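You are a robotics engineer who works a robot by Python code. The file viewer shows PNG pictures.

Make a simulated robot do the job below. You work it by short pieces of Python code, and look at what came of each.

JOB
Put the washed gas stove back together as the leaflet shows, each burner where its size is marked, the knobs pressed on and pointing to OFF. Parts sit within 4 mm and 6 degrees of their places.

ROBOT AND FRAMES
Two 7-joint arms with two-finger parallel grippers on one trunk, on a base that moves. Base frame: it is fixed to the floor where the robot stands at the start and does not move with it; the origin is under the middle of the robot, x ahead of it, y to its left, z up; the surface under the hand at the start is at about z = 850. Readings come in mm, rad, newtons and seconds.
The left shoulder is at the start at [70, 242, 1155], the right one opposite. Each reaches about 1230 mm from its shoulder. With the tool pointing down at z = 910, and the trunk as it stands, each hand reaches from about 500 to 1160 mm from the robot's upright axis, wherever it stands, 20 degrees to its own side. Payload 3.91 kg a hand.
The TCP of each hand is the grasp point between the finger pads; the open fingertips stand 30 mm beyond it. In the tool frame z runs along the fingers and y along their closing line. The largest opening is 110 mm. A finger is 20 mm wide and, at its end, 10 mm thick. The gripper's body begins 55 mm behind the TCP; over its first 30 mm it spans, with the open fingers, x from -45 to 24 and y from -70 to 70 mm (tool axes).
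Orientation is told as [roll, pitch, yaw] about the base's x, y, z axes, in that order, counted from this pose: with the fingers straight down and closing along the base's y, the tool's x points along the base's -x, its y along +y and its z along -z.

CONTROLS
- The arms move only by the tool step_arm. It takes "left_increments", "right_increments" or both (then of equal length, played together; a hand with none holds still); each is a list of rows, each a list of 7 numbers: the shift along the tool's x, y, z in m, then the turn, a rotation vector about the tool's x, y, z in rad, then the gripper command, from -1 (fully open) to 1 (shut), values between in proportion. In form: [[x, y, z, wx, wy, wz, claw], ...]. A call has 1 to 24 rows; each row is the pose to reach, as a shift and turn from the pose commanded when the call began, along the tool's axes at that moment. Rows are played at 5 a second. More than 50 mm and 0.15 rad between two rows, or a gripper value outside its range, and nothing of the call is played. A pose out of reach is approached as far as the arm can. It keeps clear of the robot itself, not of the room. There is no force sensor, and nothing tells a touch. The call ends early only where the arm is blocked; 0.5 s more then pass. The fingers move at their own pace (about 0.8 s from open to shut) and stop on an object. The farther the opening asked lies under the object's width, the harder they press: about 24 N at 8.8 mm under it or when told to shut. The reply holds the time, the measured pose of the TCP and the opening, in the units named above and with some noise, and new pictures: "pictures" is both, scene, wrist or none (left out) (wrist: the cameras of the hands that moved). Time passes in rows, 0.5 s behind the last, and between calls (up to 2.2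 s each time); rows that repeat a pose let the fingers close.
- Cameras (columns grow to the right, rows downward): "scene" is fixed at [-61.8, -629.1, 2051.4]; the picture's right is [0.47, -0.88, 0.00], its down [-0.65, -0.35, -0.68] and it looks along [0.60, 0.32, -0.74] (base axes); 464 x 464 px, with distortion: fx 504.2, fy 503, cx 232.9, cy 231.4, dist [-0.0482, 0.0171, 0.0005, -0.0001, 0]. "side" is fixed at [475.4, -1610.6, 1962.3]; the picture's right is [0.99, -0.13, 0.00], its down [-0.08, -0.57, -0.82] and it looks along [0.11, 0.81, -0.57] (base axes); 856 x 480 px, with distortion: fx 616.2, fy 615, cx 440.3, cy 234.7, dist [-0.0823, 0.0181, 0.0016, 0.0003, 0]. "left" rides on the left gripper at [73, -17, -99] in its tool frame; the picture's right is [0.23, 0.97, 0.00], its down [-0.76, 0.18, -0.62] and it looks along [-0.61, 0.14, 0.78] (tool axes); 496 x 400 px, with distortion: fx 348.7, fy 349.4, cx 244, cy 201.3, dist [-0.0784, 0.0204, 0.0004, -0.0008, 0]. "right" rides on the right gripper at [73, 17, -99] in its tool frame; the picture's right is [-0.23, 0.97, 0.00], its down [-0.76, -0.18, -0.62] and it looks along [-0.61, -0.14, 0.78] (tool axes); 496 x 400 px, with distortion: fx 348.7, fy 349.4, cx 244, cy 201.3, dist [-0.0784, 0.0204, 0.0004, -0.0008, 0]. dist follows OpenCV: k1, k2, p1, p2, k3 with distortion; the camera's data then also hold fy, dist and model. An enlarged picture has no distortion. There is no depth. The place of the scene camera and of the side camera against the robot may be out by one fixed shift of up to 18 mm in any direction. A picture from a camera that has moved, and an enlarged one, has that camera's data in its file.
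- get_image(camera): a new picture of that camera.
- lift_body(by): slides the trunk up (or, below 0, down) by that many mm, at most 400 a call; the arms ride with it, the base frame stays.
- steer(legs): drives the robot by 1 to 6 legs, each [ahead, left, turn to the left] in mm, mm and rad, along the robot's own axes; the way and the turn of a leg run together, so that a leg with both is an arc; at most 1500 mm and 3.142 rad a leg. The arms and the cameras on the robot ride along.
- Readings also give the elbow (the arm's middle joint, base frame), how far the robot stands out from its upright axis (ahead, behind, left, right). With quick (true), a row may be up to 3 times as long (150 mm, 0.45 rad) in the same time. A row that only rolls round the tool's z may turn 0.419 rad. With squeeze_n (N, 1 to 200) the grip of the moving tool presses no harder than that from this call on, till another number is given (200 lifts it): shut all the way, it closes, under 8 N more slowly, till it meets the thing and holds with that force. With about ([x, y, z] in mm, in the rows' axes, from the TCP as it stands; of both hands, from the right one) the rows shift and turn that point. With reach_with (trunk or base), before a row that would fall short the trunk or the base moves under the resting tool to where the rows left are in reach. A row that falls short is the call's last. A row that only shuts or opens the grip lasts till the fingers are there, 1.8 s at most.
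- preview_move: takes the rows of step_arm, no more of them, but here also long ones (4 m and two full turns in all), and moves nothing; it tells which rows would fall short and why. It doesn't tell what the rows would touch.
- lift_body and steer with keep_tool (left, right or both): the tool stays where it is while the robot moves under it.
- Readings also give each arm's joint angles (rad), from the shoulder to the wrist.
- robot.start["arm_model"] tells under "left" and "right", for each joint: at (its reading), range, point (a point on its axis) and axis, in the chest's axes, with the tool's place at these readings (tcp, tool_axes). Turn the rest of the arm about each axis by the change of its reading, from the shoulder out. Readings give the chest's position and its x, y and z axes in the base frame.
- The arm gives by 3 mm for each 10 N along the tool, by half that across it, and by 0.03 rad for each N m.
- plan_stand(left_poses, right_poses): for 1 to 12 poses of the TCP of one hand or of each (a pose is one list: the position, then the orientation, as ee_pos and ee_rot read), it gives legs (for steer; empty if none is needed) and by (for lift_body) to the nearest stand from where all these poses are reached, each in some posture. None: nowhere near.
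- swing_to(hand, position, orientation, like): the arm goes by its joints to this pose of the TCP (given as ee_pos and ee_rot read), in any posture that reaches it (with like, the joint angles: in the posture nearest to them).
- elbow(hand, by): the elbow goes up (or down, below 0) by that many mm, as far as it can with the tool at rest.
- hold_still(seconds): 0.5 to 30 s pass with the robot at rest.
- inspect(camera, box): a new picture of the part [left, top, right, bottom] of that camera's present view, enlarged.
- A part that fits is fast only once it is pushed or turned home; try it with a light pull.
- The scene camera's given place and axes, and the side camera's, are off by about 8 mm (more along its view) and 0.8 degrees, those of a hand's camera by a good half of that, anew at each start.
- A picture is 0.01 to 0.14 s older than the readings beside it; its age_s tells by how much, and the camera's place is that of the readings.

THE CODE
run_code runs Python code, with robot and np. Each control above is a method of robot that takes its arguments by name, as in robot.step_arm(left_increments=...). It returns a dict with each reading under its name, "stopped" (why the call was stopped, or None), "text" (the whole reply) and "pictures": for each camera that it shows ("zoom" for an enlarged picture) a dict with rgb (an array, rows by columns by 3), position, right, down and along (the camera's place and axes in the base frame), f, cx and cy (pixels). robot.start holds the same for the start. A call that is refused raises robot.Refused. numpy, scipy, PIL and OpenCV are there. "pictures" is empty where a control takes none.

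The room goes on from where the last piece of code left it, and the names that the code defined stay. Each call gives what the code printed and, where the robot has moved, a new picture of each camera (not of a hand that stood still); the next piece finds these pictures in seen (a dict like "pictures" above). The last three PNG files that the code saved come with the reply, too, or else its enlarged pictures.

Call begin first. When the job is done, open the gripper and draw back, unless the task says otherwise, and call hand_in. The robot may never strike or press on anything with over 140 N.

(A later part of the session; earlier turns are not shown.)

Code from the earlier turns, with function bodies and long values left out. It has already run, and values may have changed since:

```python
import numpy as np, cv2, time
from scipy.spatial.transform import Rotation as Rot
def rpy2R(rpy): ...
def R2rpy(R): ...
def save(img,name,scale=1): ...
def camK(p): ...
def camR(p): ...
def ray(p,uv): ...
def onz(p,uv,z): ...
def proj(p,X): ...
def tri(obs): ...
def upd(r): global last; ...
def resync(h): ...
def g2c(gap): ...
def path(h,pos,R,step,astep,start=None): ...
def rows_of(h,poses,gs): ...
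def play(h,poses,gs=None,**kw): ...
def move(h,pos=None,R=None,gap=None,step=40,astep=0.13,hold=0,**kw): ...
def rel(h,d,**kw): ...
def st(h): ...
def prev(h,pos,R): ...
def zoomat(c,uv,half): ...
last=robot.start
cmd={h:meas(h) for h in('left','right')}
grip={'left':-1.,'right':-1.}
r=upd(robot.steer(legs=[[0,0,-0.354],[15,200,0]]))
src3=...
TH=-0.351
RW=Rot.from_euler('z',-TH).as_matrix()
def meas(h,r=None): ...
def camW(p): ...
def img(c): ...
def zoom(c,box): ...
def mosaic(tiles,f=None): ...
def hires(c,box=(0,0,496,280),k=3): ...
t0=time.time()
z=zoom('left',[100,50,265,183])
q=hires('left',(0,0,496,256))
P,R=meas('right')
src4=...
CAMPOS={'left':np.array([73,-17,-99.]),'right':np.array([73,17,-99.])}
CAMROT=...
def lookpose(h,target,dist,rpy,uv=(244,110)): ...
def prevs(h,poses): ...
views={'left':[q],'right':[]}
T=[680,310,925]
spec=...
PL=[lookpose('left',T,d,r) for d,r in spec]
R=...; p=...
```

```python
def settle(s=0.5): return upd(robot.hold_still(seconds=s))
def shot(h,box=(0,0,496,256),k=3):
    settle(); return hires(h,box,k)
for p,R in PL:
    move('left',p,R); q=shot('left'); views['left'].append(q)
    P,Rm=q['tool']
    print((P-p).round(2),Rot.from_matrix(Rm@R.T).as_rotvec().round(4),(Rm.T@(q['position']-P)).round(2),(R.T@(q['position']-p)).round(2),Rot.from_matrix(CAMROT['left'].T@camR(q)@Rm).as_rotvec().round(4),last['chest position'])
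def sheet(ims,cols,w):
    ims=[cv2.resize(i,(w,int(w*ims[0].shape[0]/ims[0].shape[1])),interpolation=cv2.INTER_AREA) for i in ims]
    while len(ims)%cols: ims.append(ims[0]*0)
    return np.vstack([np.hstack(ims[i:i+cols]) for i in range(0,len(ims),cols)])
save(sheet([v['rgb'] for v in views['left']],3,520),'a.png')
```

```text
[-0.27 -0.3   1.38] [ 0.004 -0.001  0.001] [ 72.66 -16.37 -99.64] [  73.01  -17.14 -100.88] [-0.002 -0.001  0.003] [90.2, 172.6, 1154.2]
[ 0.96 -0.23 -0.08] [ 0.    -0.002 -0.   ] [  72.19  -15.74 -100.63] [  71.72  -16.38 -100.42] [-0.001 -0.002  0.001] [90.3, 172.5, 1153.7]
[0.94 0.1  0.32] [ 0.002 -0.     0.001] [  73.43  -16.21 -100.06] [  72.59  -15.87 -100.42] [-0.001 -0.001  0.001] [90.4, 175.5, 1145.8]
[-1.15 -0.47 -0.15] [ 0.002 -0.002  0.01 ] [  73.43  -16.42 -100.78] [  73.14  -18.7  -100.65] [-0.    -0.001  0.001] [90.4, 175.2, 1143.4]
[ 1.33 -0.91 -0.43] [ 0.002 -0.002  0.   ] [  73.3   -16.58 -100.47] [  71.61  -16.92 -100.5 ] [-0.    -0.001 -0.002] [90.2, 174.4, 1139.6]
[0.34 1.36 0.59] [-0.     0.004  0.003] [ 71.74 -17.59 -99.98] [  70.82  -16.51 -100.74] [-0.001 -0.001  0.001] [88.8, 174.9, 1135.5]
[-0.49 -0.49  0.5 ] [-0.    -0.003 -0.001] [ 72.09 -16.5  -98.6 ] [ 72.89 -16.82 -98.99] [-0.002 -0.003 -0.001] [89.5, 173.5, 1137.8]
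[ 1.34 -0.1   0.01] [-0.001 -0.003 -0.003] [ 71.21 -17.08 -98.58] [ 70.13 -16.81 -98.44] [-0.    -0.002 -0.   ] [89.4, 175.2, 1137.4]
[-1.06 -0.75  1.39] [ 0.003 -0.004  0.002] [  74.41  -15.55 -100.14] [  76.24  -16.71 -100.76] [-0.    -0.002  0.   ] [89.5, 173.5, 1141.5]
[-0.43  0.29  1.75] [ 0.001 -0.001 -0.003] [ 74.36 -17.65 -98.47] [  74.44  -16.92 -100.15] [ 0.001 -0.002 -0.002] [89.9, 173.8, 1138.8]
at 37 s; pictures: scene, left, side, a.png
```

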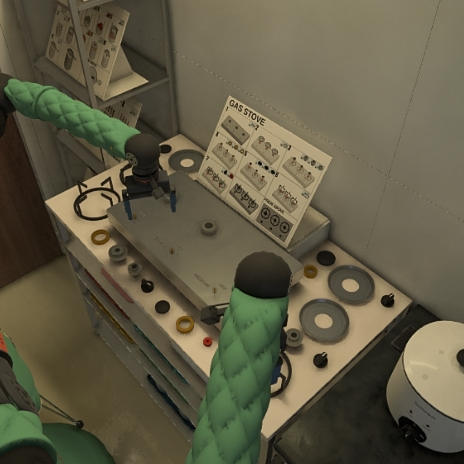

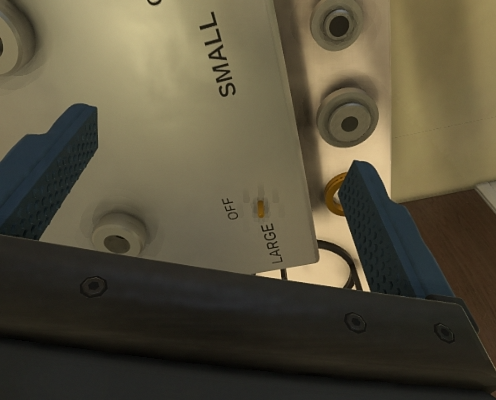

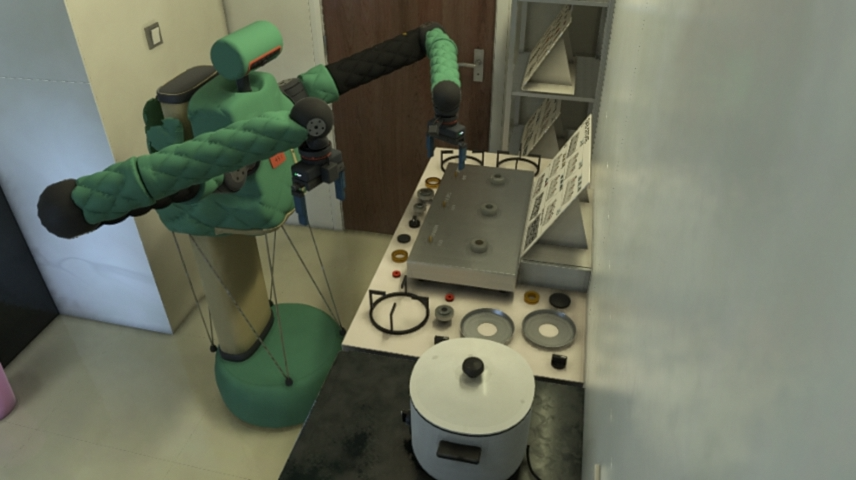

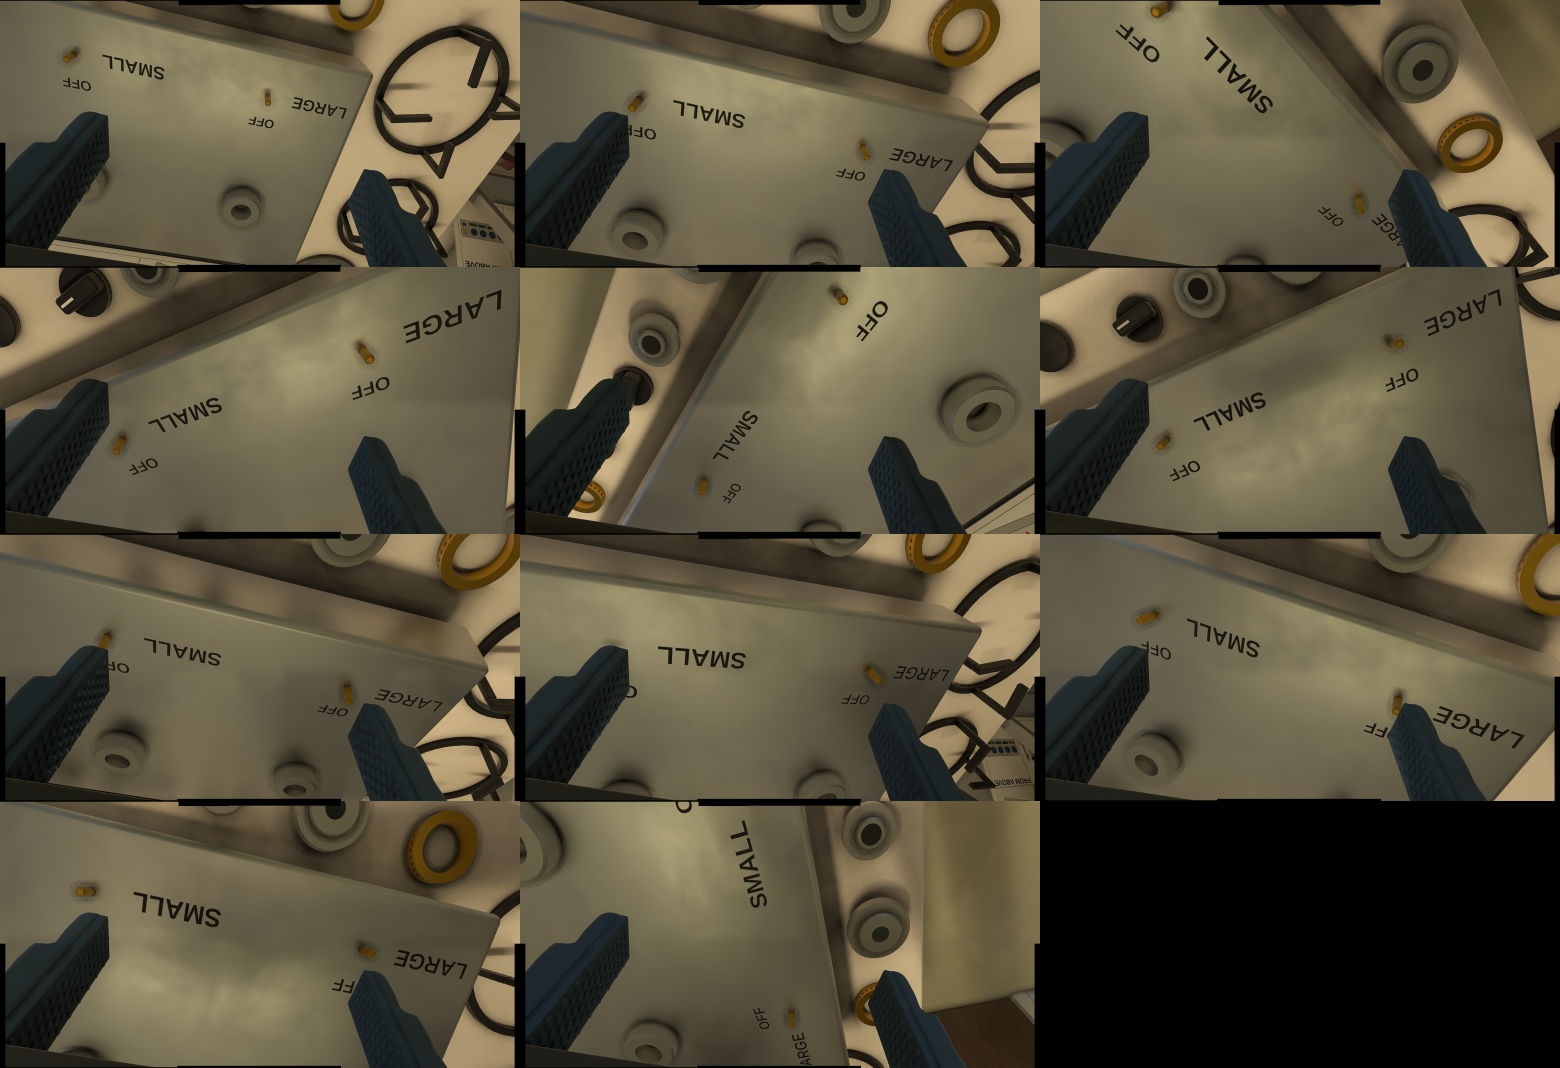

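```python
move('left',[600,560,1150],[0,0,0]);st('left')
T=[680,130,935]
spec=[(380,[0,0,0]),(290,[0,0,0]),(260,[0,0,0.6]),(260,[0,0,-0.6]),(280,[0,0,1.2]),(280,[0,0.3,0.6]),(280,[0,-0.25,0]),(260,[0.3,0,0]),(260,[-0.3,0,0]),(250,[0,0.35,0]),(280,[0,0,-1.1])]
PR=[lookpose('right',T,d,r) for d,r in spec]
for p,R in PR: print(p,prevs('right',[(p,R)]))
for p,R in PR:
    move('right',p,R); q=shot('right'); views['right'].append(q)
    P,Rm=q['tool']
    print((P-p).round(2),Rot.from_matrix(Rm@R.T).as_rotvec().round(4),(Rm.T@(q['position']-P)).round(2),(R.T@(q['position']-p)).round(2),Rot.from_matrix(CAMROT['right'].T@camR(q)@Rm).as_rotvec().round(4),last['chest position'])
save(sheet([v['rgb'] for v in views['right']],3,520),'a.png')
```

```text
left pos [ 600.38   561.679 1150.6  ] rpy [-0.002 -0.001  0.   ] gap 110.0 cmd [ 600.  560. 1150.] [-0.  0.  0.] q [1.96, 1.241, -1.574, 2.154, -1.262, 1.796, -2.185] t 38.8
[ 602.575  148.203 1183.087] every row is in reach
[ 638.202  139.865 1100.882] every row is in reach
[ 651.303  118.953 1073.48 ] every row is in reach
[ 659.305  152.744 1073.48 ] every row is in reach
[ 657.957   97.971 1091.748] right hand would fall short: row 1 (row 1: joint 1, 7 at its end (1 is at the shoulder); short by 10.0 mm and 0.035 rad; another posture of the arm reaches the last pose; with reach_with the robot looks for a place from which the rows are in reach)
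[ 683.349  143.121 1095.93 ] right hand would fall short: row 1 (row 1: joint 1, 2 at its end (1 is at the shoulder); short by 32.0 mm and 0.07 rad; another posture of the arm reaches the last pose; with reach_with the robot looks for a place from which the rows are in reach)
[ 604.557  138.939 1077.514] every row is in reach
[ 650.078   95.846 1069.389] every row is in reach
[ 650.078  177.693 1065.201] right hand would fall short: row 1 (row 1: joint 1, 2 at its end (1 is at the shoulder); short by 66.0 mm and 0.052 rad; another posture of the arm reaches the last pose; with reach_with the robot looks for a place from which the rows are in reach)
[ 699.963  136.16  1065.408] right hand would fall short: row 1 (row 1: joint 1, 2 at its end (1 is at the shoulder); short by 18.0 mm and 0.017 rad; another posture of the arm reaches the last pose; with reach_with the robot looks for a place from which the rows are in reach)
[ 670.802  167.777 1091.748] right hand would fall short: row 1 (row 1: joint 1, 2 at its end (1 is at the shoulder); short by 7.0 mm and 0.0 rad; another posture of the arm reaches the last pose; with reach_with the robot looks for a place from which the rows are in reach)
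[ 3.04 -0.14 -0.89] [ 0.003  0.001 -0.001] [ 72.53  18.54 -99.07] [ 69.37  18.18 -98.31] [-0.002 -0.003  0.   ] [93.6, 177.1, 1139.3]
[ 1.3   0.58 -0.48] [ 0.003  0.001 -0.001] [ 74.11  18.49 -98.57] [ 72.7   18.85 -98.22] [ 0.001 -0.002 -0.001] [92.8, 178.5, 1137.6]
[2.87 0.03 0.52] [ 0.     0.001 -0.   ] [ 72.39  19.31 -98.61] [ 69.91  17.61 -99.22] [-0.001 -0.    -0.001] [92.7, 178.1, 1137.6]
[ 2.86  1.43 -1.48] [-0.002 -0.001  0.004] [ 75.49  16.79 -98.47] [ 74.21  19.38 -96.82] [ 0.001 -0.001  0.001] [92.9, 179.0, 1140.4]
[ 1.07  2.24 -0.25] [-0.003 -0.003 -0.035] [ 72.67  18.09 -99.13] [ 69.31  20.82 -98.95] [-0.001 -0.001 -0.001] [92.2, 177.9, 1139.1]
[ -5.64 -15.41  -2.33] [ 0.092 -0.076  0.194] [ 73.61  18.57 -98.06] [ 98.74  -4.22 -82.37] [-0.001 -0.     0.002] [92.5, 178.3, 1140.3]
[ -4.07 -28.64 -10.01] [ 0.095 -0.08   0.188] [ 71.4   15.98 -98.13] [ 85.97 -37.99 -83.86] [ 0.003 -0.002 -0.   ] [91.7, 177.7, 1139.5]
[  4.76 -17.94 -10.69] [ 0.09  -0.082  0.19 ] [ 73.89  19.05 -99.52] [ 72.76 -25.8  -93.51] [ 0.001 -0.002  0.   ] [90.6, 177.7, 1138.6]
[ -9.79 -30.67  -2.3 ] [ 0.164 -0.07   0.19 ] [ 73.95  18.02 -98.39] [ 95.97 -39.05 -77.83] [-0.    -0.003 -0.   ] [93.2, 178.4, 1138.1]
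[ -3.22 -18.84  -4.51] [ 0.165 -0.071  0.192] [ 74.2   17.23 -99.34] [ 83.41 -28.82 -88.77] [ 0.    -0.001 -0.001] [93.5, 179.2, 1137.8]
[ -9.58 -30.24  -3.35] [ 0.167 -0.069  0.196] [ 76.56  17.46 -97.95] [  42.53  -32.84 -103.45] [-0.001  0.001  0.001] [91.5, 178.1, 1136.7]
at 68 s; pictures: scene, right, left, side, a.png
```

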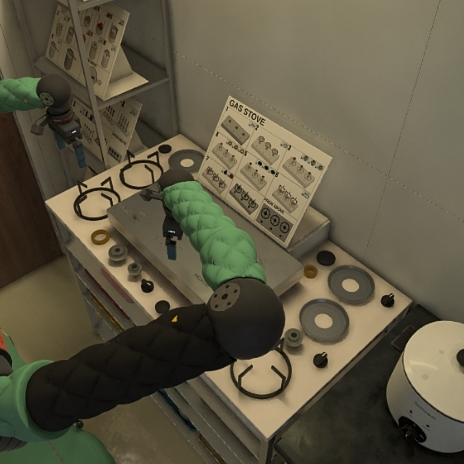

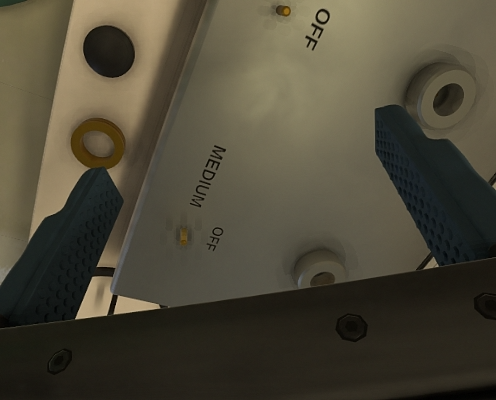

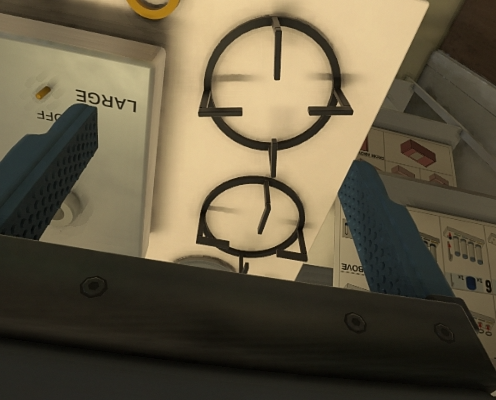

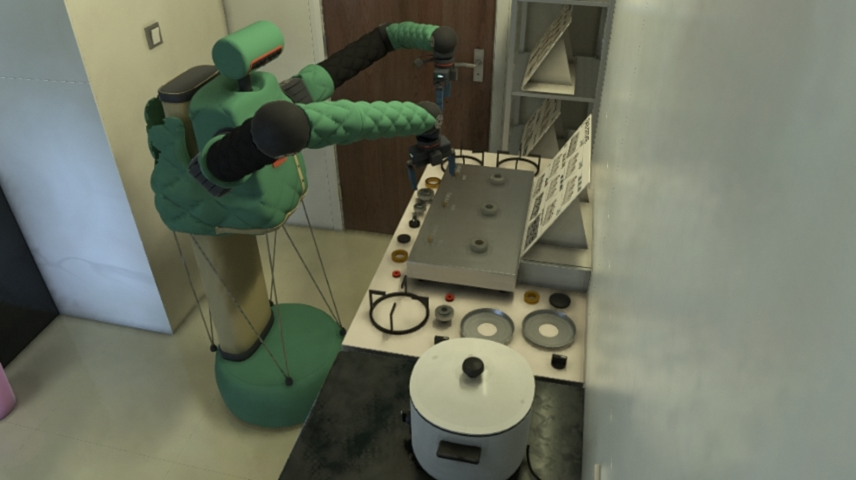

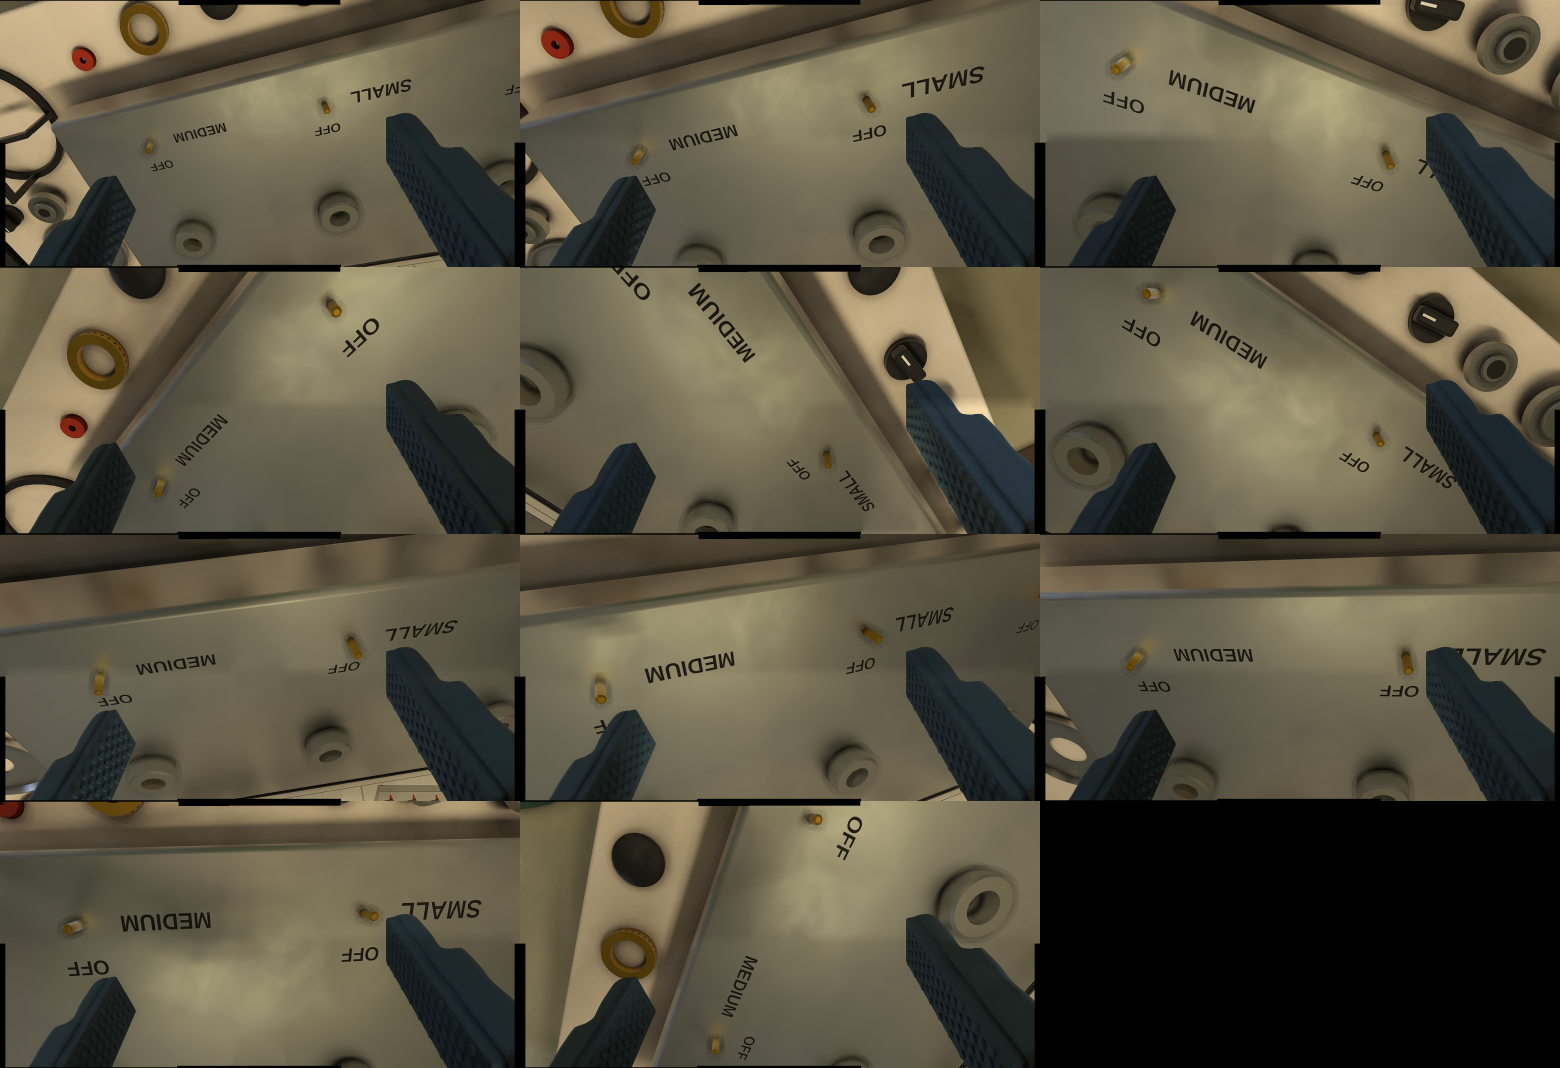

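```python
src5 = r'''
AM=robot.start['arm_model']
def fk_chest(h,q):
    m=AM[h];T=np.eye(4);pts=[]
    for i in range(7):
        a=np.array(m['axis'][i]);a/=np.linalg.norm(a);p=np.array(m['point'][i])
        pts.append(T[:3,:3]@p+T[:3,3])
        Ri=Rot.from_rotvec(a*(q[i]-m['at'][i])).as_matrix();Ti=np.eye(4);Ti[:3,:3]=Ri;Ti[:3,3]=p-Ri@p
        T=T@Ti
    return T[:3,:3]@np.array(m['tcp'])+T[:3,3],T[:3,:3]@np.array(m['tool_axes']).T,np.array(pts)
def chest():
    return RW@np.array(last['chest position']),RW@np.array(last['chest axes']).T
def fk(h,q):
    c,C=chest();p,R,pts=fk_chest(h,q);return c+C@p,C@R,c+pts@C.T
from scipy.optimize import least_squares
def ik(h,pos,R,q0,w=0.02):
    rg=np.array(AM[h]['range']);q0=np.clip(q0,rg[:,0]+.01,rg[:,1]-.01)
    def f(q):
        p,Rr,_=fk(h,q);return np.r_[(p-pos)/10,Rot.from_matrix(Rr@R.T).as_rotvec()*30,w*(q-q0)]
    s=least_squares(f,q0,bounds=(rg[:,0],rg[:,1]));return s.x,np.linalg.norm(s.fun[:6])
def play(h,poses,gs=None,tol=6,**kw):
    if gs is None: gs=[grip[h]]*len(poses)
    r=None
    for i in range(0,len(poses),24):
        ps=poses[i:i+24];g=gs[i:i+24]
        r=upd(robot.step_arm(**{h+'_increments':rows_of(h,ps,g)},**kw))
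        cmd[h]=ps[-1];grip[h]=g[-1]
        P,Rm=meas(h)
        bad=np.linalg.norm(P-cmd[h][0])>tol or np.linalg.norm(Rot.from_matrix(Rm@cmd[h][1].T).as_rotvec())>0.04*tol/6
        if r['stopped'] or bad or 'short' in r['text']:
            print('PROBLEM',r['stopped'],P-cmd[h][0],r['text']);resync(h);raise RuntimeError('stopped')
    return r
def swing(h,pos,R,like=None):
    R=np.array(R,float)
    if R.shape==(3,): R=rpy2R(R)
    kw={} if like is None else {'like':[float(v) for v in like]}
    r=upd(robot.swing_to(hand=h,position=[float(v) for v in RW.T@np.array(pos,float)],orientation=[float(v) for v in R2rpy(RW.T@R)],**kw))
    cmd[h]=(np.array(pos,float),R)
    P,Rm=meas(h)
    if r['stopped'] or np.linalg.norm(P-cmd[h][0])>6: print('PROBLEM',r['text']);resync(h)
    return r
'''
open('h5.py','w').write(src5); exec(src5)
resync('right');st('right');st('left')
for h in('left','right'):
    p,R,pts=fk(h,last[h+'_joint angles']);print(p,R2rpy(R),pts[3],RW@last[h+'_elbow'])
print(last['text'])
rng=np.random.default_rng(0)
for h,pos in(('right',[700,50,1000]),('left',[700,350,1000])):
    rg=np.array(AM[h]['range']);out=[]
    for i in range(40):
        q,e=ik(h,np.array(pos),rpy2R([0,0,0]),rng.uniform(rg[:,0],rg[:,1]))
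        if e<0.1: out.append((np.min(np.minimum(q-rg[:,0],rg[:,1]-q)),q,fk(h,q)[2][3]))
    for m,q,e in sorted(out,key=lambda t:-t[0])[:14]: print(h,round(m,2),q,e.round(0))
```

```text
right pos [ 661.224  137.539 1088.4  ] rpy [ 0.148  0.103 -0.896] gap 110.5 cmd [ 661.224  137.539 1088.4  ] [ 0.148  0.103 -0.896] q [-0.852, 2.531, 1.019, 2.077, -1.087, 1.056, -1.028] t 67.6
left pos [ 600.402  563.071 1150.5  ] rpy [-0.003  0.     0.004] gap 110.0 cmd [ 600.  560. 1150.] [-0.  0.  0.] q [1.965, 1.243, -1.571, 2.161, -1.258, 1.799, -2.175] t 67.6
[ 590.381  563.88  1154.407] [-0.006 -0.009  0.005] [ 284.329  940.873 1215.392] [ 285.848  937.015 1221.9  ]
[ 650.881  138.444 1093.787] [ 0.153  0.095 -0.895] [ 441.18  -328.897 1428.359] [ 439.096 -332.495 1425.7  ]
t: 67.6
left_ee_pos: [757.4, 322.3, 1150.5]
left_ee_rot: [-0.003, 0.0, -0.347]
left_finger_gap: 110.0
left_joint angles: [1.965, 1.243, -1.571, 2.161, -1.258, 1.799, -2.175]
left_elbow: [590.6, 781.6, 1221.9]
right_ee_pos: [668.2, -98.2, 1088.4]
right_ee_rot: [0.148, 0.103, -1.247]
right_finger_gap: 110.5
right_joint angles: [-0.852, 2.531, 1.019, 2.077, -1.087, 1.056, -1.028]
right_elbow: [298.0, -463.2, 1425.7]
trunk travel left (down, up): [-584.0, 356.0]
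robot x, y, heading: [84.0, 181.5, -0.36]
stands out: [706.0, 270.0, 829.0, 617.0]
chest position: [91.5, 178.1, 1136.7]
chest axes: [[0.9363, -0.351, -0.0078], [0.351, 0.9364, -0.0022], [0.0081, -0.0007, 1.0]]
right 0.51 [ 2.02   0.726 -2.021  2.    -1.318  1.309 -1.984] [ 472. -379. 1310.]
right 0.51 [ 1.897  0.761 -1.868  2.    -1.382  1.411 -1.961] [ 478. -393. 1263.]
right 0.47 [ 1.739  0.784 -1.674  1.999  1.687 -1.533  1.2  ] [ 485. -402. 1204.]
right 0.34 [ 1.567  0.784 -1.464  1.999  1.613 -1.663  1.21 ] [ 490. -402. 1142.]
right 0.23 [ 1.416  0.762 -1.278  2.    -1.595  1.782 -1.931] [ 493. -394. 1086.]
right 0.17 [ 1.349  0.745 -1.195  2.    -1.627  1.838 -1.933] [ 494. -388. 1060.]
right 0.11 [-1.023  2.458  0.994  2.    -1.257  1.22  -2.011] [ 466. -363. 1351.]
right 0.0 [-1.152  2.406  1.158  1.999  1.807 -1.335  1.164] [ 474. -383. 1298.]
right 0.0 [-0.862  2.566  0.776  1.999  2.018 -1.051  1.056] [ 454. -318. 1424.]
right 0.0 [ 1.165  0.669 -0.96   1.999  1.411 -2.007  1.189] [ 497. -358.  984.]
right 0.0 [ 1.165  0.669 -0.96   1.999  1.411 -2.007  1.189] [ 497. -358.  984.]
right 0.0 [ 1.165  0.669 -0.96   1.999  1.411 -2.007  1.189] [ 497. -358.  984.]
right 0.0 [ 1.165  0.669 -0.96   1.999  1.411 -2.007  1.189] [ 497. -358.  984.]
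right 0.0 [ 1.165  0.669 -0.96   1.999  1.411 -2.007  1.189] [ 497. -358.  984.]
left 0.5 [ 1.914  0.778 -1.886  2.008 -1.379  1.41  -1.958] [ 480.  794. 1263.]
left 0.5 [ 1.852  0.79  -1.809  2.008  1.733 -1.459  1.193] [ 483.  798. 1240.]
left 0.5 [ 1.889  0.783 -1.855  2.008  1.75  -1.43   1.188] [ 481.  796. 1254.]
left 0.5 [ 1.974  0.762 -1.96   2.008  1.791 -1.363  1.174] [ 477.  788. 1285.]
left 0.5 [ 2.045  0.738 -2.05   2.008 -1.312  1.302 -1.983] [ 473.  779. 1313.]
left 0.5 [ 1.792  0.799 -1.736  2.008  1.707 -1.505  1.2  ] [ 485.  801. 1218.]
left 0.38 [ 1.627  0.806 -1.534  2.008 -1.504  1.627 -1.929] [ 491.  804. 1159.]
left 0.17 [ 2.303  0.581 -2.395  2.008 -1.116  1.044 -2.087] [ 454.  716. 1427.]
left 0.12 [ 2.338  0.548 -2.445  2.008  2.066 -1.002  1.029] [ 450.  702. 1444.]
left 0.0 [-0.833  2.566  0.739  2.008  2.032 -1.038  1.051] [ 454.  714. 1430.]
left 0.0 [ 2.416  0.455 -2.566  2.008 -0.96   0.896 -2.192] [ 441.  660. 1485.]
left 0.0 [-0.833  2.566  0.739  2.008  2.032 -1.038  1.051] [ 454.  714. 1430.]
left 0.0 [ 2.416  0.455 -2.566  2.008 -0.96   0.896 -2.192] [ 441.  660. 1485.]
left 0.0 [-0.833  2.566  0.739  2.008  2.032 -1.038  1.051] [ 454.  714. 1430.]
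at 68 s; pictures: none, as the robot has not moved
```

```python
move('right',[620,-50,1230],[0,0,-0.3]);st('right')
q,e=ik('right',np.array([620,-50,1230.]),rpy2R([0,0,0]),np.array([2.0,0.9,-1.87,2.0,-1.38,1.41,-1.96]));print(q,e,fk('right',q)[2][3])
try:
    r=swing('right',[620,-50,1230],[0,0,0],like=q);st('right')
except robot.Refused as ex: print(ex)
```

```text
right pos [ 619.677  -50.299 1231.   ] rpy [ 0.001 -0.003 -0.301] gap 110.5 cmd [ 620.  -50. 1230.] [ 0.   0.  -0.3] q [-0.679, 2.224, 1.089, 2.068, -1.011, 1.564, -1.829] t 69.7
[ 2.202  0.962 -1.753  2.048 -1.096  1.708 -2.063] 6.000950994544986e-06 [ 358.006 -468.021 1334.872]
it found no way there; nothing moved
at 70 s; pictures: scene, right, side
```

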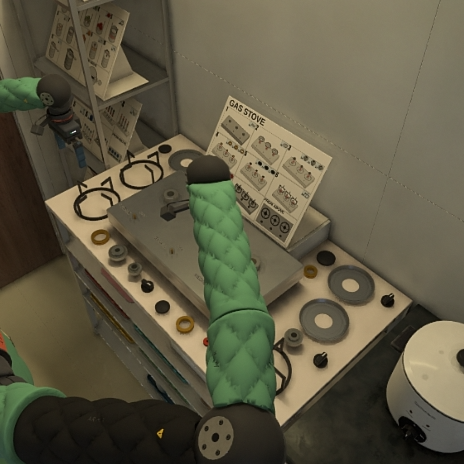

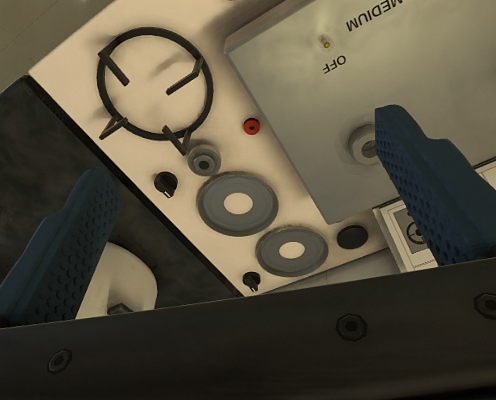

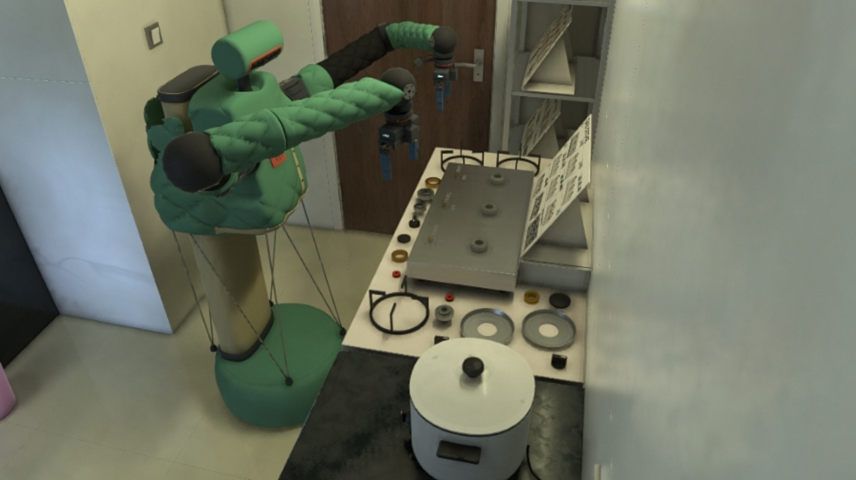

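```python
q0=np.array(last['right_joint angles'])
for pos in ([520,-300,1200],[480,-330,1200],[450,-350,1230],[500,-380,1200]):
    qa,e=ik('right',np.array(pos,float),rpy2R([0,0,0]),np.array([-0.3,1.6,0.7,2.1,-1.0,1.7,-2.0]));qb,e2=ik('right',np.array(pos,float),rpy2R([0,0,0]),np.array([2.0,1.5,-1.6,2.1,-1.0,1.7,-2.0]))
    dev=max(np.linalg.norm(fk('right',qa+(qb-qa)*t)[0]-pos) for t in np.linspace(0,1,11))
    print(pos,qa,qb,round(e+e2,3),dev,fk('right',qb)[2][3])
```

```text
[520, -300, 1200] [-0.271  1.713  0.731  2.142 -1.192  1.868 -2.45 ] [ 2.071  1.472 -1.551  2.142 -1.229  1.971 -2.409] 0.0 49.084173012149435 [ 158.389 -578.346 1184.035]
[480, -330, 1200] [ 0.107  1.585  0.446  2.177 -1.219  2.007 -2.461] [ 2.967  1.558 -2.414  2.176 -1.22   2.007 -2.459] 0.169 3.944956083474272 [ 112.344 -583.94  1166.239]
[450, -350, 1230] [ 0.631  1.893 -0.188  2.167 -1.082  1.789 -2.631] [ 0.892  1.673 -0.306  2.167 -1.155  2.007 -2.52 ] 0.0 4.716604249884586 [  67.53  -582.193 1195.339]
[500, -380, 1200] [ 0.5    1.801 -0.119  2.081 -1.192  1.802 -2.666] [ 0.85   1.601 -0.331  2.081 -1.278  2.007 -2.59 ] 0.001 7.074329160419224 [  99.757 -584.302 1169.22 ]
at 70 s; pictures: none, as the robot has not moved
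```

```python
move('right',[520,-300,1220],[0,0,-0.2]);st('right')
qb,e2=ik('right',np.array([520,-300,1220.]),rpy2R([0,0,-0.2]),np.array([2.4,1.5,-1.9,2.1,-1.0,1.7,-2.0]));print(qb)
try:
    r=swing('right',[520,-300,1220],[0,0,-0.2],like=qb);st('right')
except robot.Refused as ex: print(ex)
```

```text
right pos [ 519.568 -301.858 1222.9  ] rpy [ 0.001 -0.003 -0.204] gap 110.5 cmd [ 520. -300. 1220.] [ 0.   0.  -0.2] q [-0.485, 1.7, 1.023, 2.135, -1.173, 1.941, -2.215] t 72.3
[ 2.429  1.444 -1.899  2.121 -1.191  1.957 -2.215]
right pos [ 520.161 -299.404 1220.   ] rpy [-0.004 -0.003 -0.195] gap 110.5 cmd [ 520. -300. 1220.] [ 0.   0.  -0.2] q [2.327, 1.457, -1.765, 2.136, -1.187, 1.984, -2.203] t 83.5
at 83 s; pictures: scene, right, side
```

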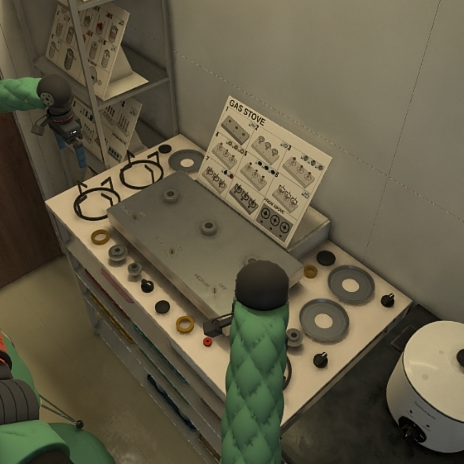

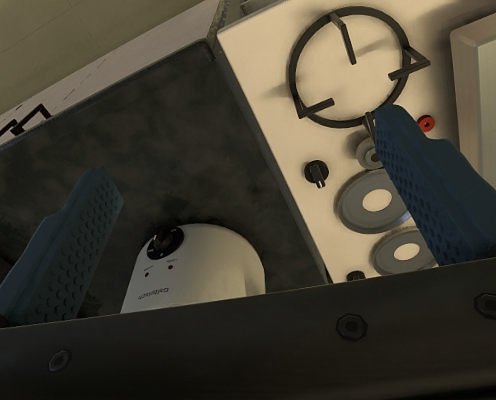

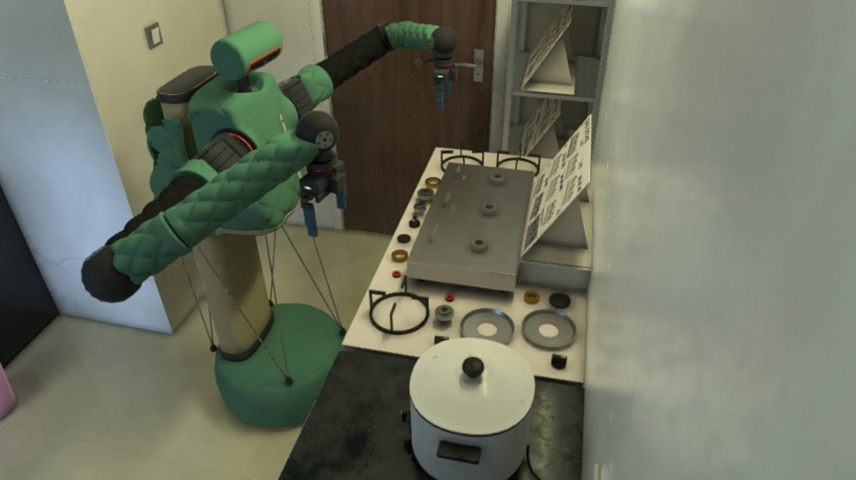

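```python
src6 = r'''
def projf(p,X):
    Xc=(X-p['position'])@camR(p).T
    x=Xc[...,0]/Xc[...,2];y=Xc[...,1]/Xc[...,2]
    if 'dist' in p:
        k1,k2,p1,p2,k3=p['dist'];r2=x*x+y*y;s=1+k1*r2+k2*r2*r2+k3*r2**3
        x,y=x*s+2*p1*x*y+p2*(r2+2*x*x),y*s+p1*(r2+2*y*y)+2*p2*x*y
    return np.stack([p['f']*x+p['cx'],p.get('fy',p['f'])*y+p['cy']],-1)
def rect(p,z,c,hu,hv,res):
    us=c[0]+hu-np.arange(int(round(2*hu/res))+1)*res;vs=c[1]+hv-np.arange(int(round(2*hv/res))+1)*res
    G=np.stack(np.broadcast_arrays(us[:,None],vs[None,:],z),-1).astype(float)
    m=projf(p,G).astype(np.float32)
    return cv2.remap(p['rgb'],m[...,0],m[...,1],cv2.INTER_CUBIC)
'''
open('h6.py','w').write(src6); exec(src6)
ims=[rect(v,935,(690,230),45,270,0.4) for v in (views['left'][0],views['left'][1],views['left'][3],views['right'][0],views['right'][1],views['right'][2])]
save(np.vstack(ims),'a.png')
```

```text
at 83 s; pictures: a.png
```

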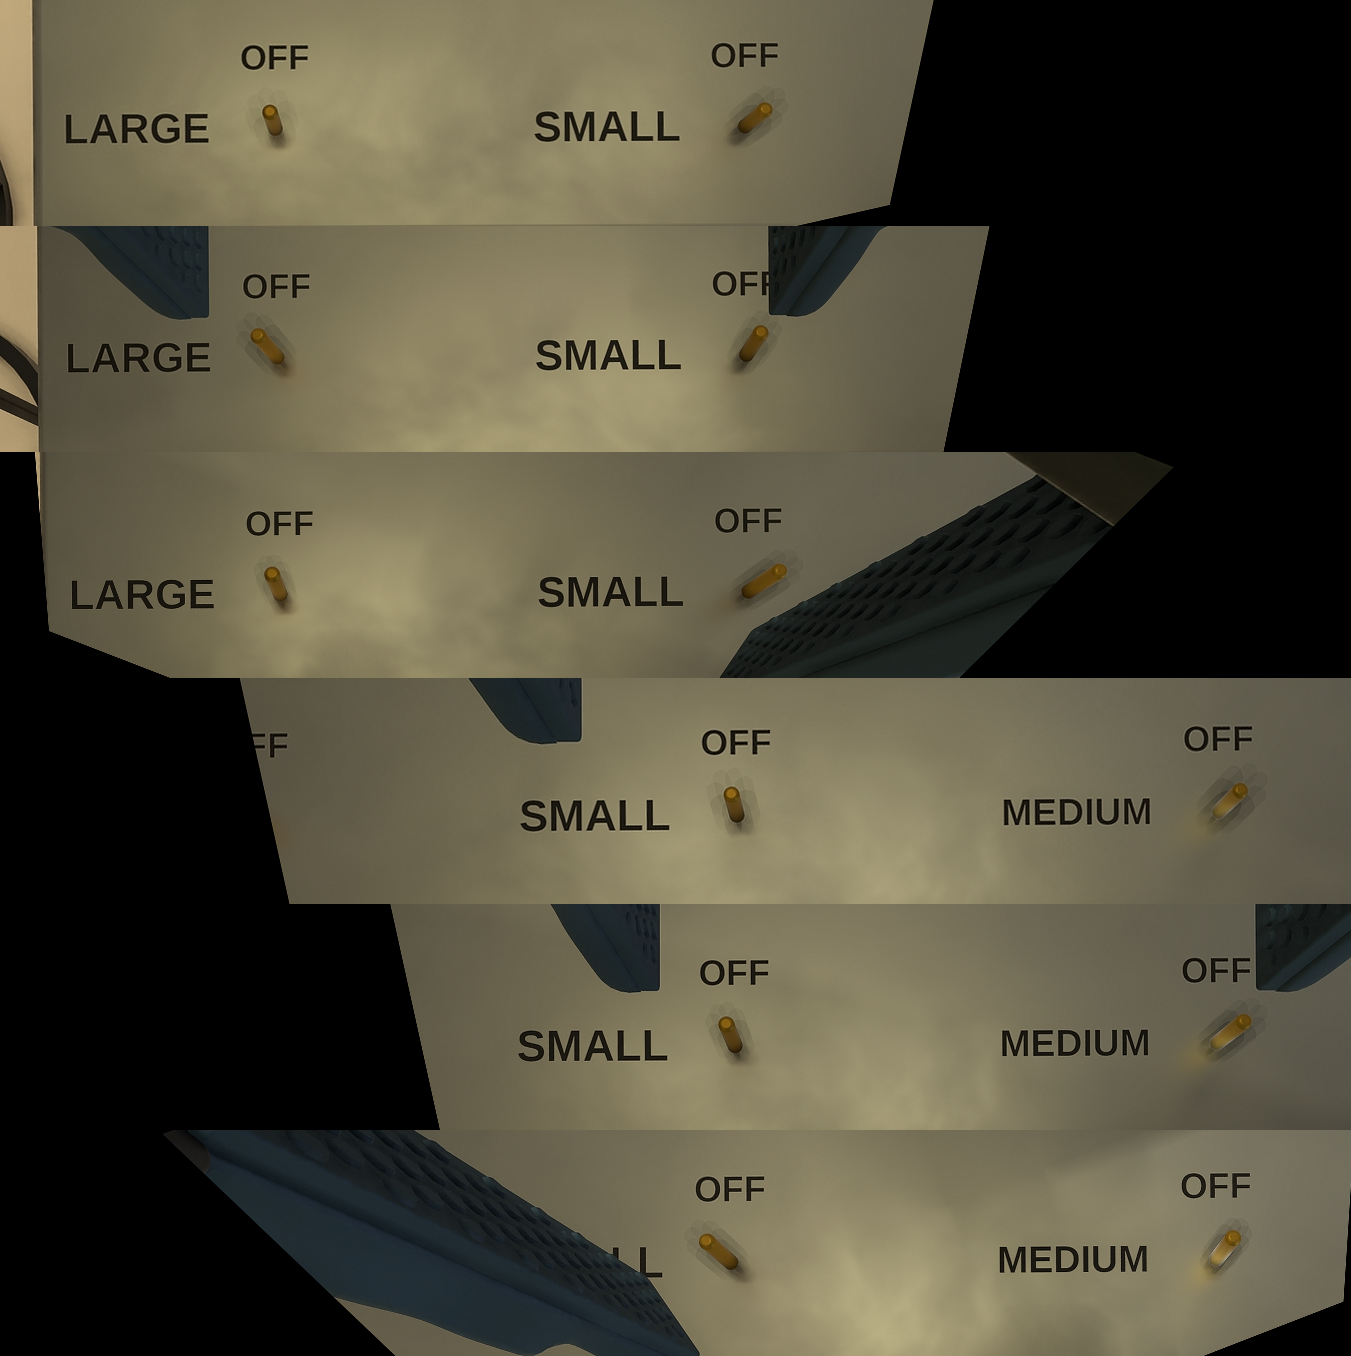

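```python
src7 = r'''
def gray(a): return a.astype(np.float32).mean(2)
def hp(g,s=12):
    g=np.log(g+8);return g-cv2.GaussianBlur(g,(0,0),s)
def tmatch(p,tp,c,z,srch):
    t,hu,hv=tp;res=0.2
    a=rect(p,z,c,hu+srch,hv+srch,res)
    m=cv2.matchTemplate(hp(gray(a)),t,cv2.TM_CCOEFF_NORMED)
    _,s,_,(x,y)=cv2.minMaxLoc(m)
    if not(0<x<m.shape[1]-1 and 0<y<m.shape[0]-1): return None,0
    dx=0.5*(m[y,x-1]-m[y,x+1])/(m[y,x-1]-2*m[y,x]+m[y,x+1]);dy=0.5*(m[y-1,x]-m[y+1,x])/(m[y-1,x]-2*m[y,x]+m[y+1,x])
    X=np.array([c[0]+srch-(y+dy)*res,c[1]+srch-(x+dx)*res,z])
    return projf(p,X),s
def mktp(p,c,z,hu,hv):
    a=hp(gray(rect(p,z,c,hu+6,hv+6,0.2)));return (a[30:-30,30:-30].copy(),hu,hv)
def withpose(p,pos,Rc):
    q=dict(p);q['position']=pos;q['right'],q['down'],q['along']=Rc;return q
'''
open('h7.py','w').write(src7); exec(src7)
L0,R0v=views['left'][0],views['right'][0]
LM={'LA':(L0,(683.4,460),9,16),'GE':(L0,(683.4,430),9,16),'OL':(L0,(712.2,390.4),8,16),'SM':(L0,(684.6,272),9,16),'LL':(L0,(684.6,242),9,16),'OS':(L0,(713,202.4),8,16),'ME':(R0v,(681.8,84),8,16),'UM':(R0v,(681.8,54),8,16),'OM':(R0v,(710.6,12.8),8,16)}
TP={k:mktp(v[0],v[1],935,v[2],v[3]) for k,v in LM.items()}
LX={k:np.array([*v[1],935.]) for k,v in LM.items()}
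allv=views['left']+views['right']
obs=[]
for i,v in enumerate(allv):
    s_=''
    for k in LM:
        uv,s=tmatch(v,TP[k],LX[k],935,10)
        if s>0.8: obs.append((i,k,uv));s_+=f' {k}:{s:.2f}'
    print(i,v['hand'],s_)
def ortho(M):
    U,_,Vt=np.linalg.svd(M);return U@Vt
CAMROT={h:ortho(CAMROT[h]) for h in CAMROT}
def toolfrom(v,mode):
    h=v['hand']
    if mode=='tool': return v['tool']
    Rt=camR(v).T@CAMROT[h];Pt=v['position']-Rt@CAMPOS[h]
    if mode=='cam': return Pt,Rt
    if mode=='avg': return (Pt+v['tool'][0])/2,ortho(Rt+v['tool'][1])
    if mode=='cmd': return v['cmd']
keys=list(LM)
def ba(mode,use):
    def unpack(x):
        he={'left':x[:6],'right':x[6:12]};z=x[12];X={k:np.r_[x[13+2*j:15+2*j],z] for j,k in enumerate(keys)};return he,X
    TT=[toolfrom(v,mode) for v in allv]
    def f(x):
        he,X=unpack(x);out=[]
        cams=[]
        for v,(P,R) in zip(allv,TT):
            h=v['hand'];cams.append(withpose(v,P+R@(CAMPOS[h]+he[h][:3]),CAMROT[h]@Rot.from_rotvec(he[h][3:]/100).as_matrix()@R.T))
        for i,k,uv in obs:
            if i in use:
                c=cams[i];out+=list((projf(c,X[k])-uv)*np.linalg.norm(X[k]-c['position'])/c['f'])
        return np.r_[out,x[:3]/10,x[3:6]/2,x[6:9]/10,x[9:12]/2]
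    x0=np.r_[np.zeros(12),935,np.concatenate([LX[k][:2] for k in keys])]
    s=least_squares(f,x0);print(mode,'rms',np.sqrt(np.mean(s.fun[:-12]**2)).round(3),s.x[:13].round(2));return s,unpack(s.x)
for mode in('tool','cam','avg'): s,(he,X)=ba(mode,range(len(allv)))
for mode in('tool','cam','avg','cmd'): ba(mode,range(15))
print(X)
```

```text
0 left  LA:1.00 GE:1.00 OL:1.00 SM:1.00 LL:1.00 OS:1.00
1 left  LA:0.98 GE:0.98 OL:0.97 SM:0.98 LL:0.98 OS:0.88
2 left  GE:0.95 OL:0.96 SM:0.95 LL:0.95 OS:0.93
3 left  LA:0.94 GE:0.94 OL:0.95 SM:0.97 LL:0.95 OS:0.98
4 left  OL:0.93 SM:0.97 LL:0.96 OS:0.96
5 left  LA:0.96 GE:0.96 OL:0.94 SM:0.97 LL:0.96 OS:0.95
6 left  LA:0.95 GE:0.96 OL:0.97 SM:0.97 LL:0.96
7 left  LA:0.90 GE:0.92 OL:0.92 SM:0.94 LL:0.93
8 left  LA:0.96 GE:0.95 SM:0.97 LL:0.96 OS:0.91
9 left  LA:0.97 GE:0.96 SM:0.95 LL:0.96
10 left  GE:0.95 OL:0.95 SM:0.98 LL:0.95
11 right  SM:0.91 LL:0.90 OS:0.90 ME:1.00 UM:1.00 OM:1.00
12 right  SM:0.87 LL:0.87 OS:0.87 ME:0.94 UM:0.94 OM:0.93
13 right  OS:0.84 ME:0.91 UM:0.91 OM:0.89
14 right  OS:0.81 ME:0.92 UM:0.95 OM:0.94
15 right  SM:0.86 LL:0.87 OS:0.85 ME:0.89 UM:0.89
16 right  SM:0.85 LL:0.86 OS:0.86 ME:0.91 UM:0.91 OM:0.87
17 right  SM:0.86 LL:0.86 OS:0.87 ME:0.95 UM:0.93 OM:0.95
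18 right  SM:0.87 LL:0.88 OS:0.87 ME:0.93 UM:0.91
19 right  SM:0.82 OS:0.85 ME:0.94 UM:0.91 OM:0.94
20 right  SM:0.81 OS:0.81 ME:0.90 UM:0.90 OM:0.86
21 right  OS:0.83 ME:0.95 UM:0.96 OM:0.94
tool rms 0.416 [  5.53   6.82  -3.62  -0.43  -0.09   0.6    0.02   2.32   5.98   0.23   0.27  -0.24 934.83]
cam rms 0.686 [  3.78   6.59  -4.69   0.02  -0.44  -0.53  -2.86   3.7    5.39   0.09  -0.12  -0.86 937.13]
avg rms 0.394 [  4.66   6.7   -4.16  -0.2   -0.26   0.03  -1.43   3.     5.69   0.16   0.08  -0.55 935.98]
tool rms 0.337 [  5.65   6.13  -5.27  -0.37  -0.14   0.98   0.01   2.13   3.82   0.02   0.31  -0.   935.72]
cam rms 0.688 [  4.12   6.36  -5.54   0.08  -0.4   -0.52  -4.91   1.78   6.65   0.69  -0.45  -0.7  937.57]
avg rms 0.409 [  4.88   6.24  -5.4   -0.15  -0.27   0.23  -2.46   1.94   5.24   0.35  -0.07  -0.34 936.65]
cmd rms 0.706 [  6.14   5.59  -7.66   0.08  -0.2    0.32   2.72   2.98   2.45   0.53   0.71  -1.99 936.21]
{'LA': array([678.157, 466.626, 935.979]), 'GE': array([678.178, 436.42 , 935.979]), 'OL': array([707.31 , 396.604, 935.979]), 'SM': array([679.583, 277.308, 935.979]), 'LL': array([679.468, 247.133, 935.979]), 'OS': array([708.144, 207.289, 935.979]), 'ME': array([680.286,  88.003, 935.979]), 'UM': array([680.076,  58.639, 935.979]), 'OM': array([708.058,  18.196, 935.979])}
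at 83 s; pictures: none, as the robot has not moved
```

```python
s,(HE,LX)=ba('avg',range(len(allv)))
src8 = r'''
def toolest(v,w=0.35):
    h=v['hand'];p=v.get('raw',v)
    Rt=camR(p).T@CAMROT[h];Pt=p['position']-Rt@CAMPOS[h]
    return w*Pt+(1-w)*v['tool'][0],ortho(w*Rt+(1-w)*v['tool'][1])
def camat(v,P,R):
    h=v['hand']
    return withpose(v,P+R@(CAMPOS[h]+HE[h][:3]),CAMROT[h]@Rot.from_rotvec(HE[h][3:]/100).as_matrix()@R.T)
def cal(v):
    v=dict(v)
    if 'raw' not in v: v['raw']={k:v[k] for k in('position','right','down','along')}
    P,R=toolest(v);q=camat(v,P,R);q['T']=(P,R);return q
def intool(v): return camat(v,np.zeros(3),np.eye(3))
def shot(h,box=(0,0,496,256),k=3,wait=0.5):
    if wait: settle(wait)
    return cal(hires(h,box,k))
def draw(p,curves,col=(255,0,0),im=None):
    im=p['rgb'].copy() if im is None else im
    for c in curves:
        uv=projf(p,np.array(c,float))
        cv2.polylines(im,[np.round(uv*16).astype(np.int32)],False,col,1,cv2.LINE_AA,4)
    return im
def cpts(c,r,n=72,R=None):
    a=np.linspace(0,2*np.pi,n+1);d=np.c_[np.cos(a),np.sin(a),0*a]*r
    return np.array(c,float)+(d if R is None else d@R.T)
'''
open('h8.py','w').write(src8); exec(src8)
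ims=[]
for v in (views['left'][0],views['right'][0]):
    t=intool(v);cur=[]
    for sy in(-1,1):
        cur.append([[10,55*sy,-20],[10,55*sy,30],[-10,55*sy,30],[-10,55*sy,-20]]);cur.append([[10,55*sy,30],[10,65*sy,30]])
    ims.append(draw(t,cur)[250:700])
w=min(i.shape[1] for i in ims)
save(np.vstack([i[:,:w] for i in ims]),'a.png')
move('right',[700,-170,1120],[0,0,0]);st('right')
vr1=shot('right');save(vr1['rgb'],'b.png')
move('right',[850,-190,1100],[0,0,0.2]);st('right')
vr2=shot('right');save(vr2['rgb'],'c.png')
```

```text
avg rms 0.394 [  4.66   6.7   -4.16  -0.2   -0.26   0.03  -1.43   3.     5.69   0.16   0.08  -0.55 935.98]
right pos [ 701.347 -169.804 1120.1  ] rpy [-0.003  0.007 -0.001] gap 110.5 cmd [ 700. -170. 1120.] [0. 0. 0.] q [2.098, 1.091, -1.873, 1.955, -1.29, 1.644, -2.314] t 85.3
right pos [ 849.026 -190.381 1098.9  ] rpy [0.001 0.006 0.201] gap 110.5 cmd [ 850. -190. 1100.] [0.  0.  0.2] q [1.99, 0.911, -1.874, 1.583, -1.323, 1.599, -2.714] t 87.0
at 87 s; pictures: scene, right, side, a.png, b.png, c.png
```

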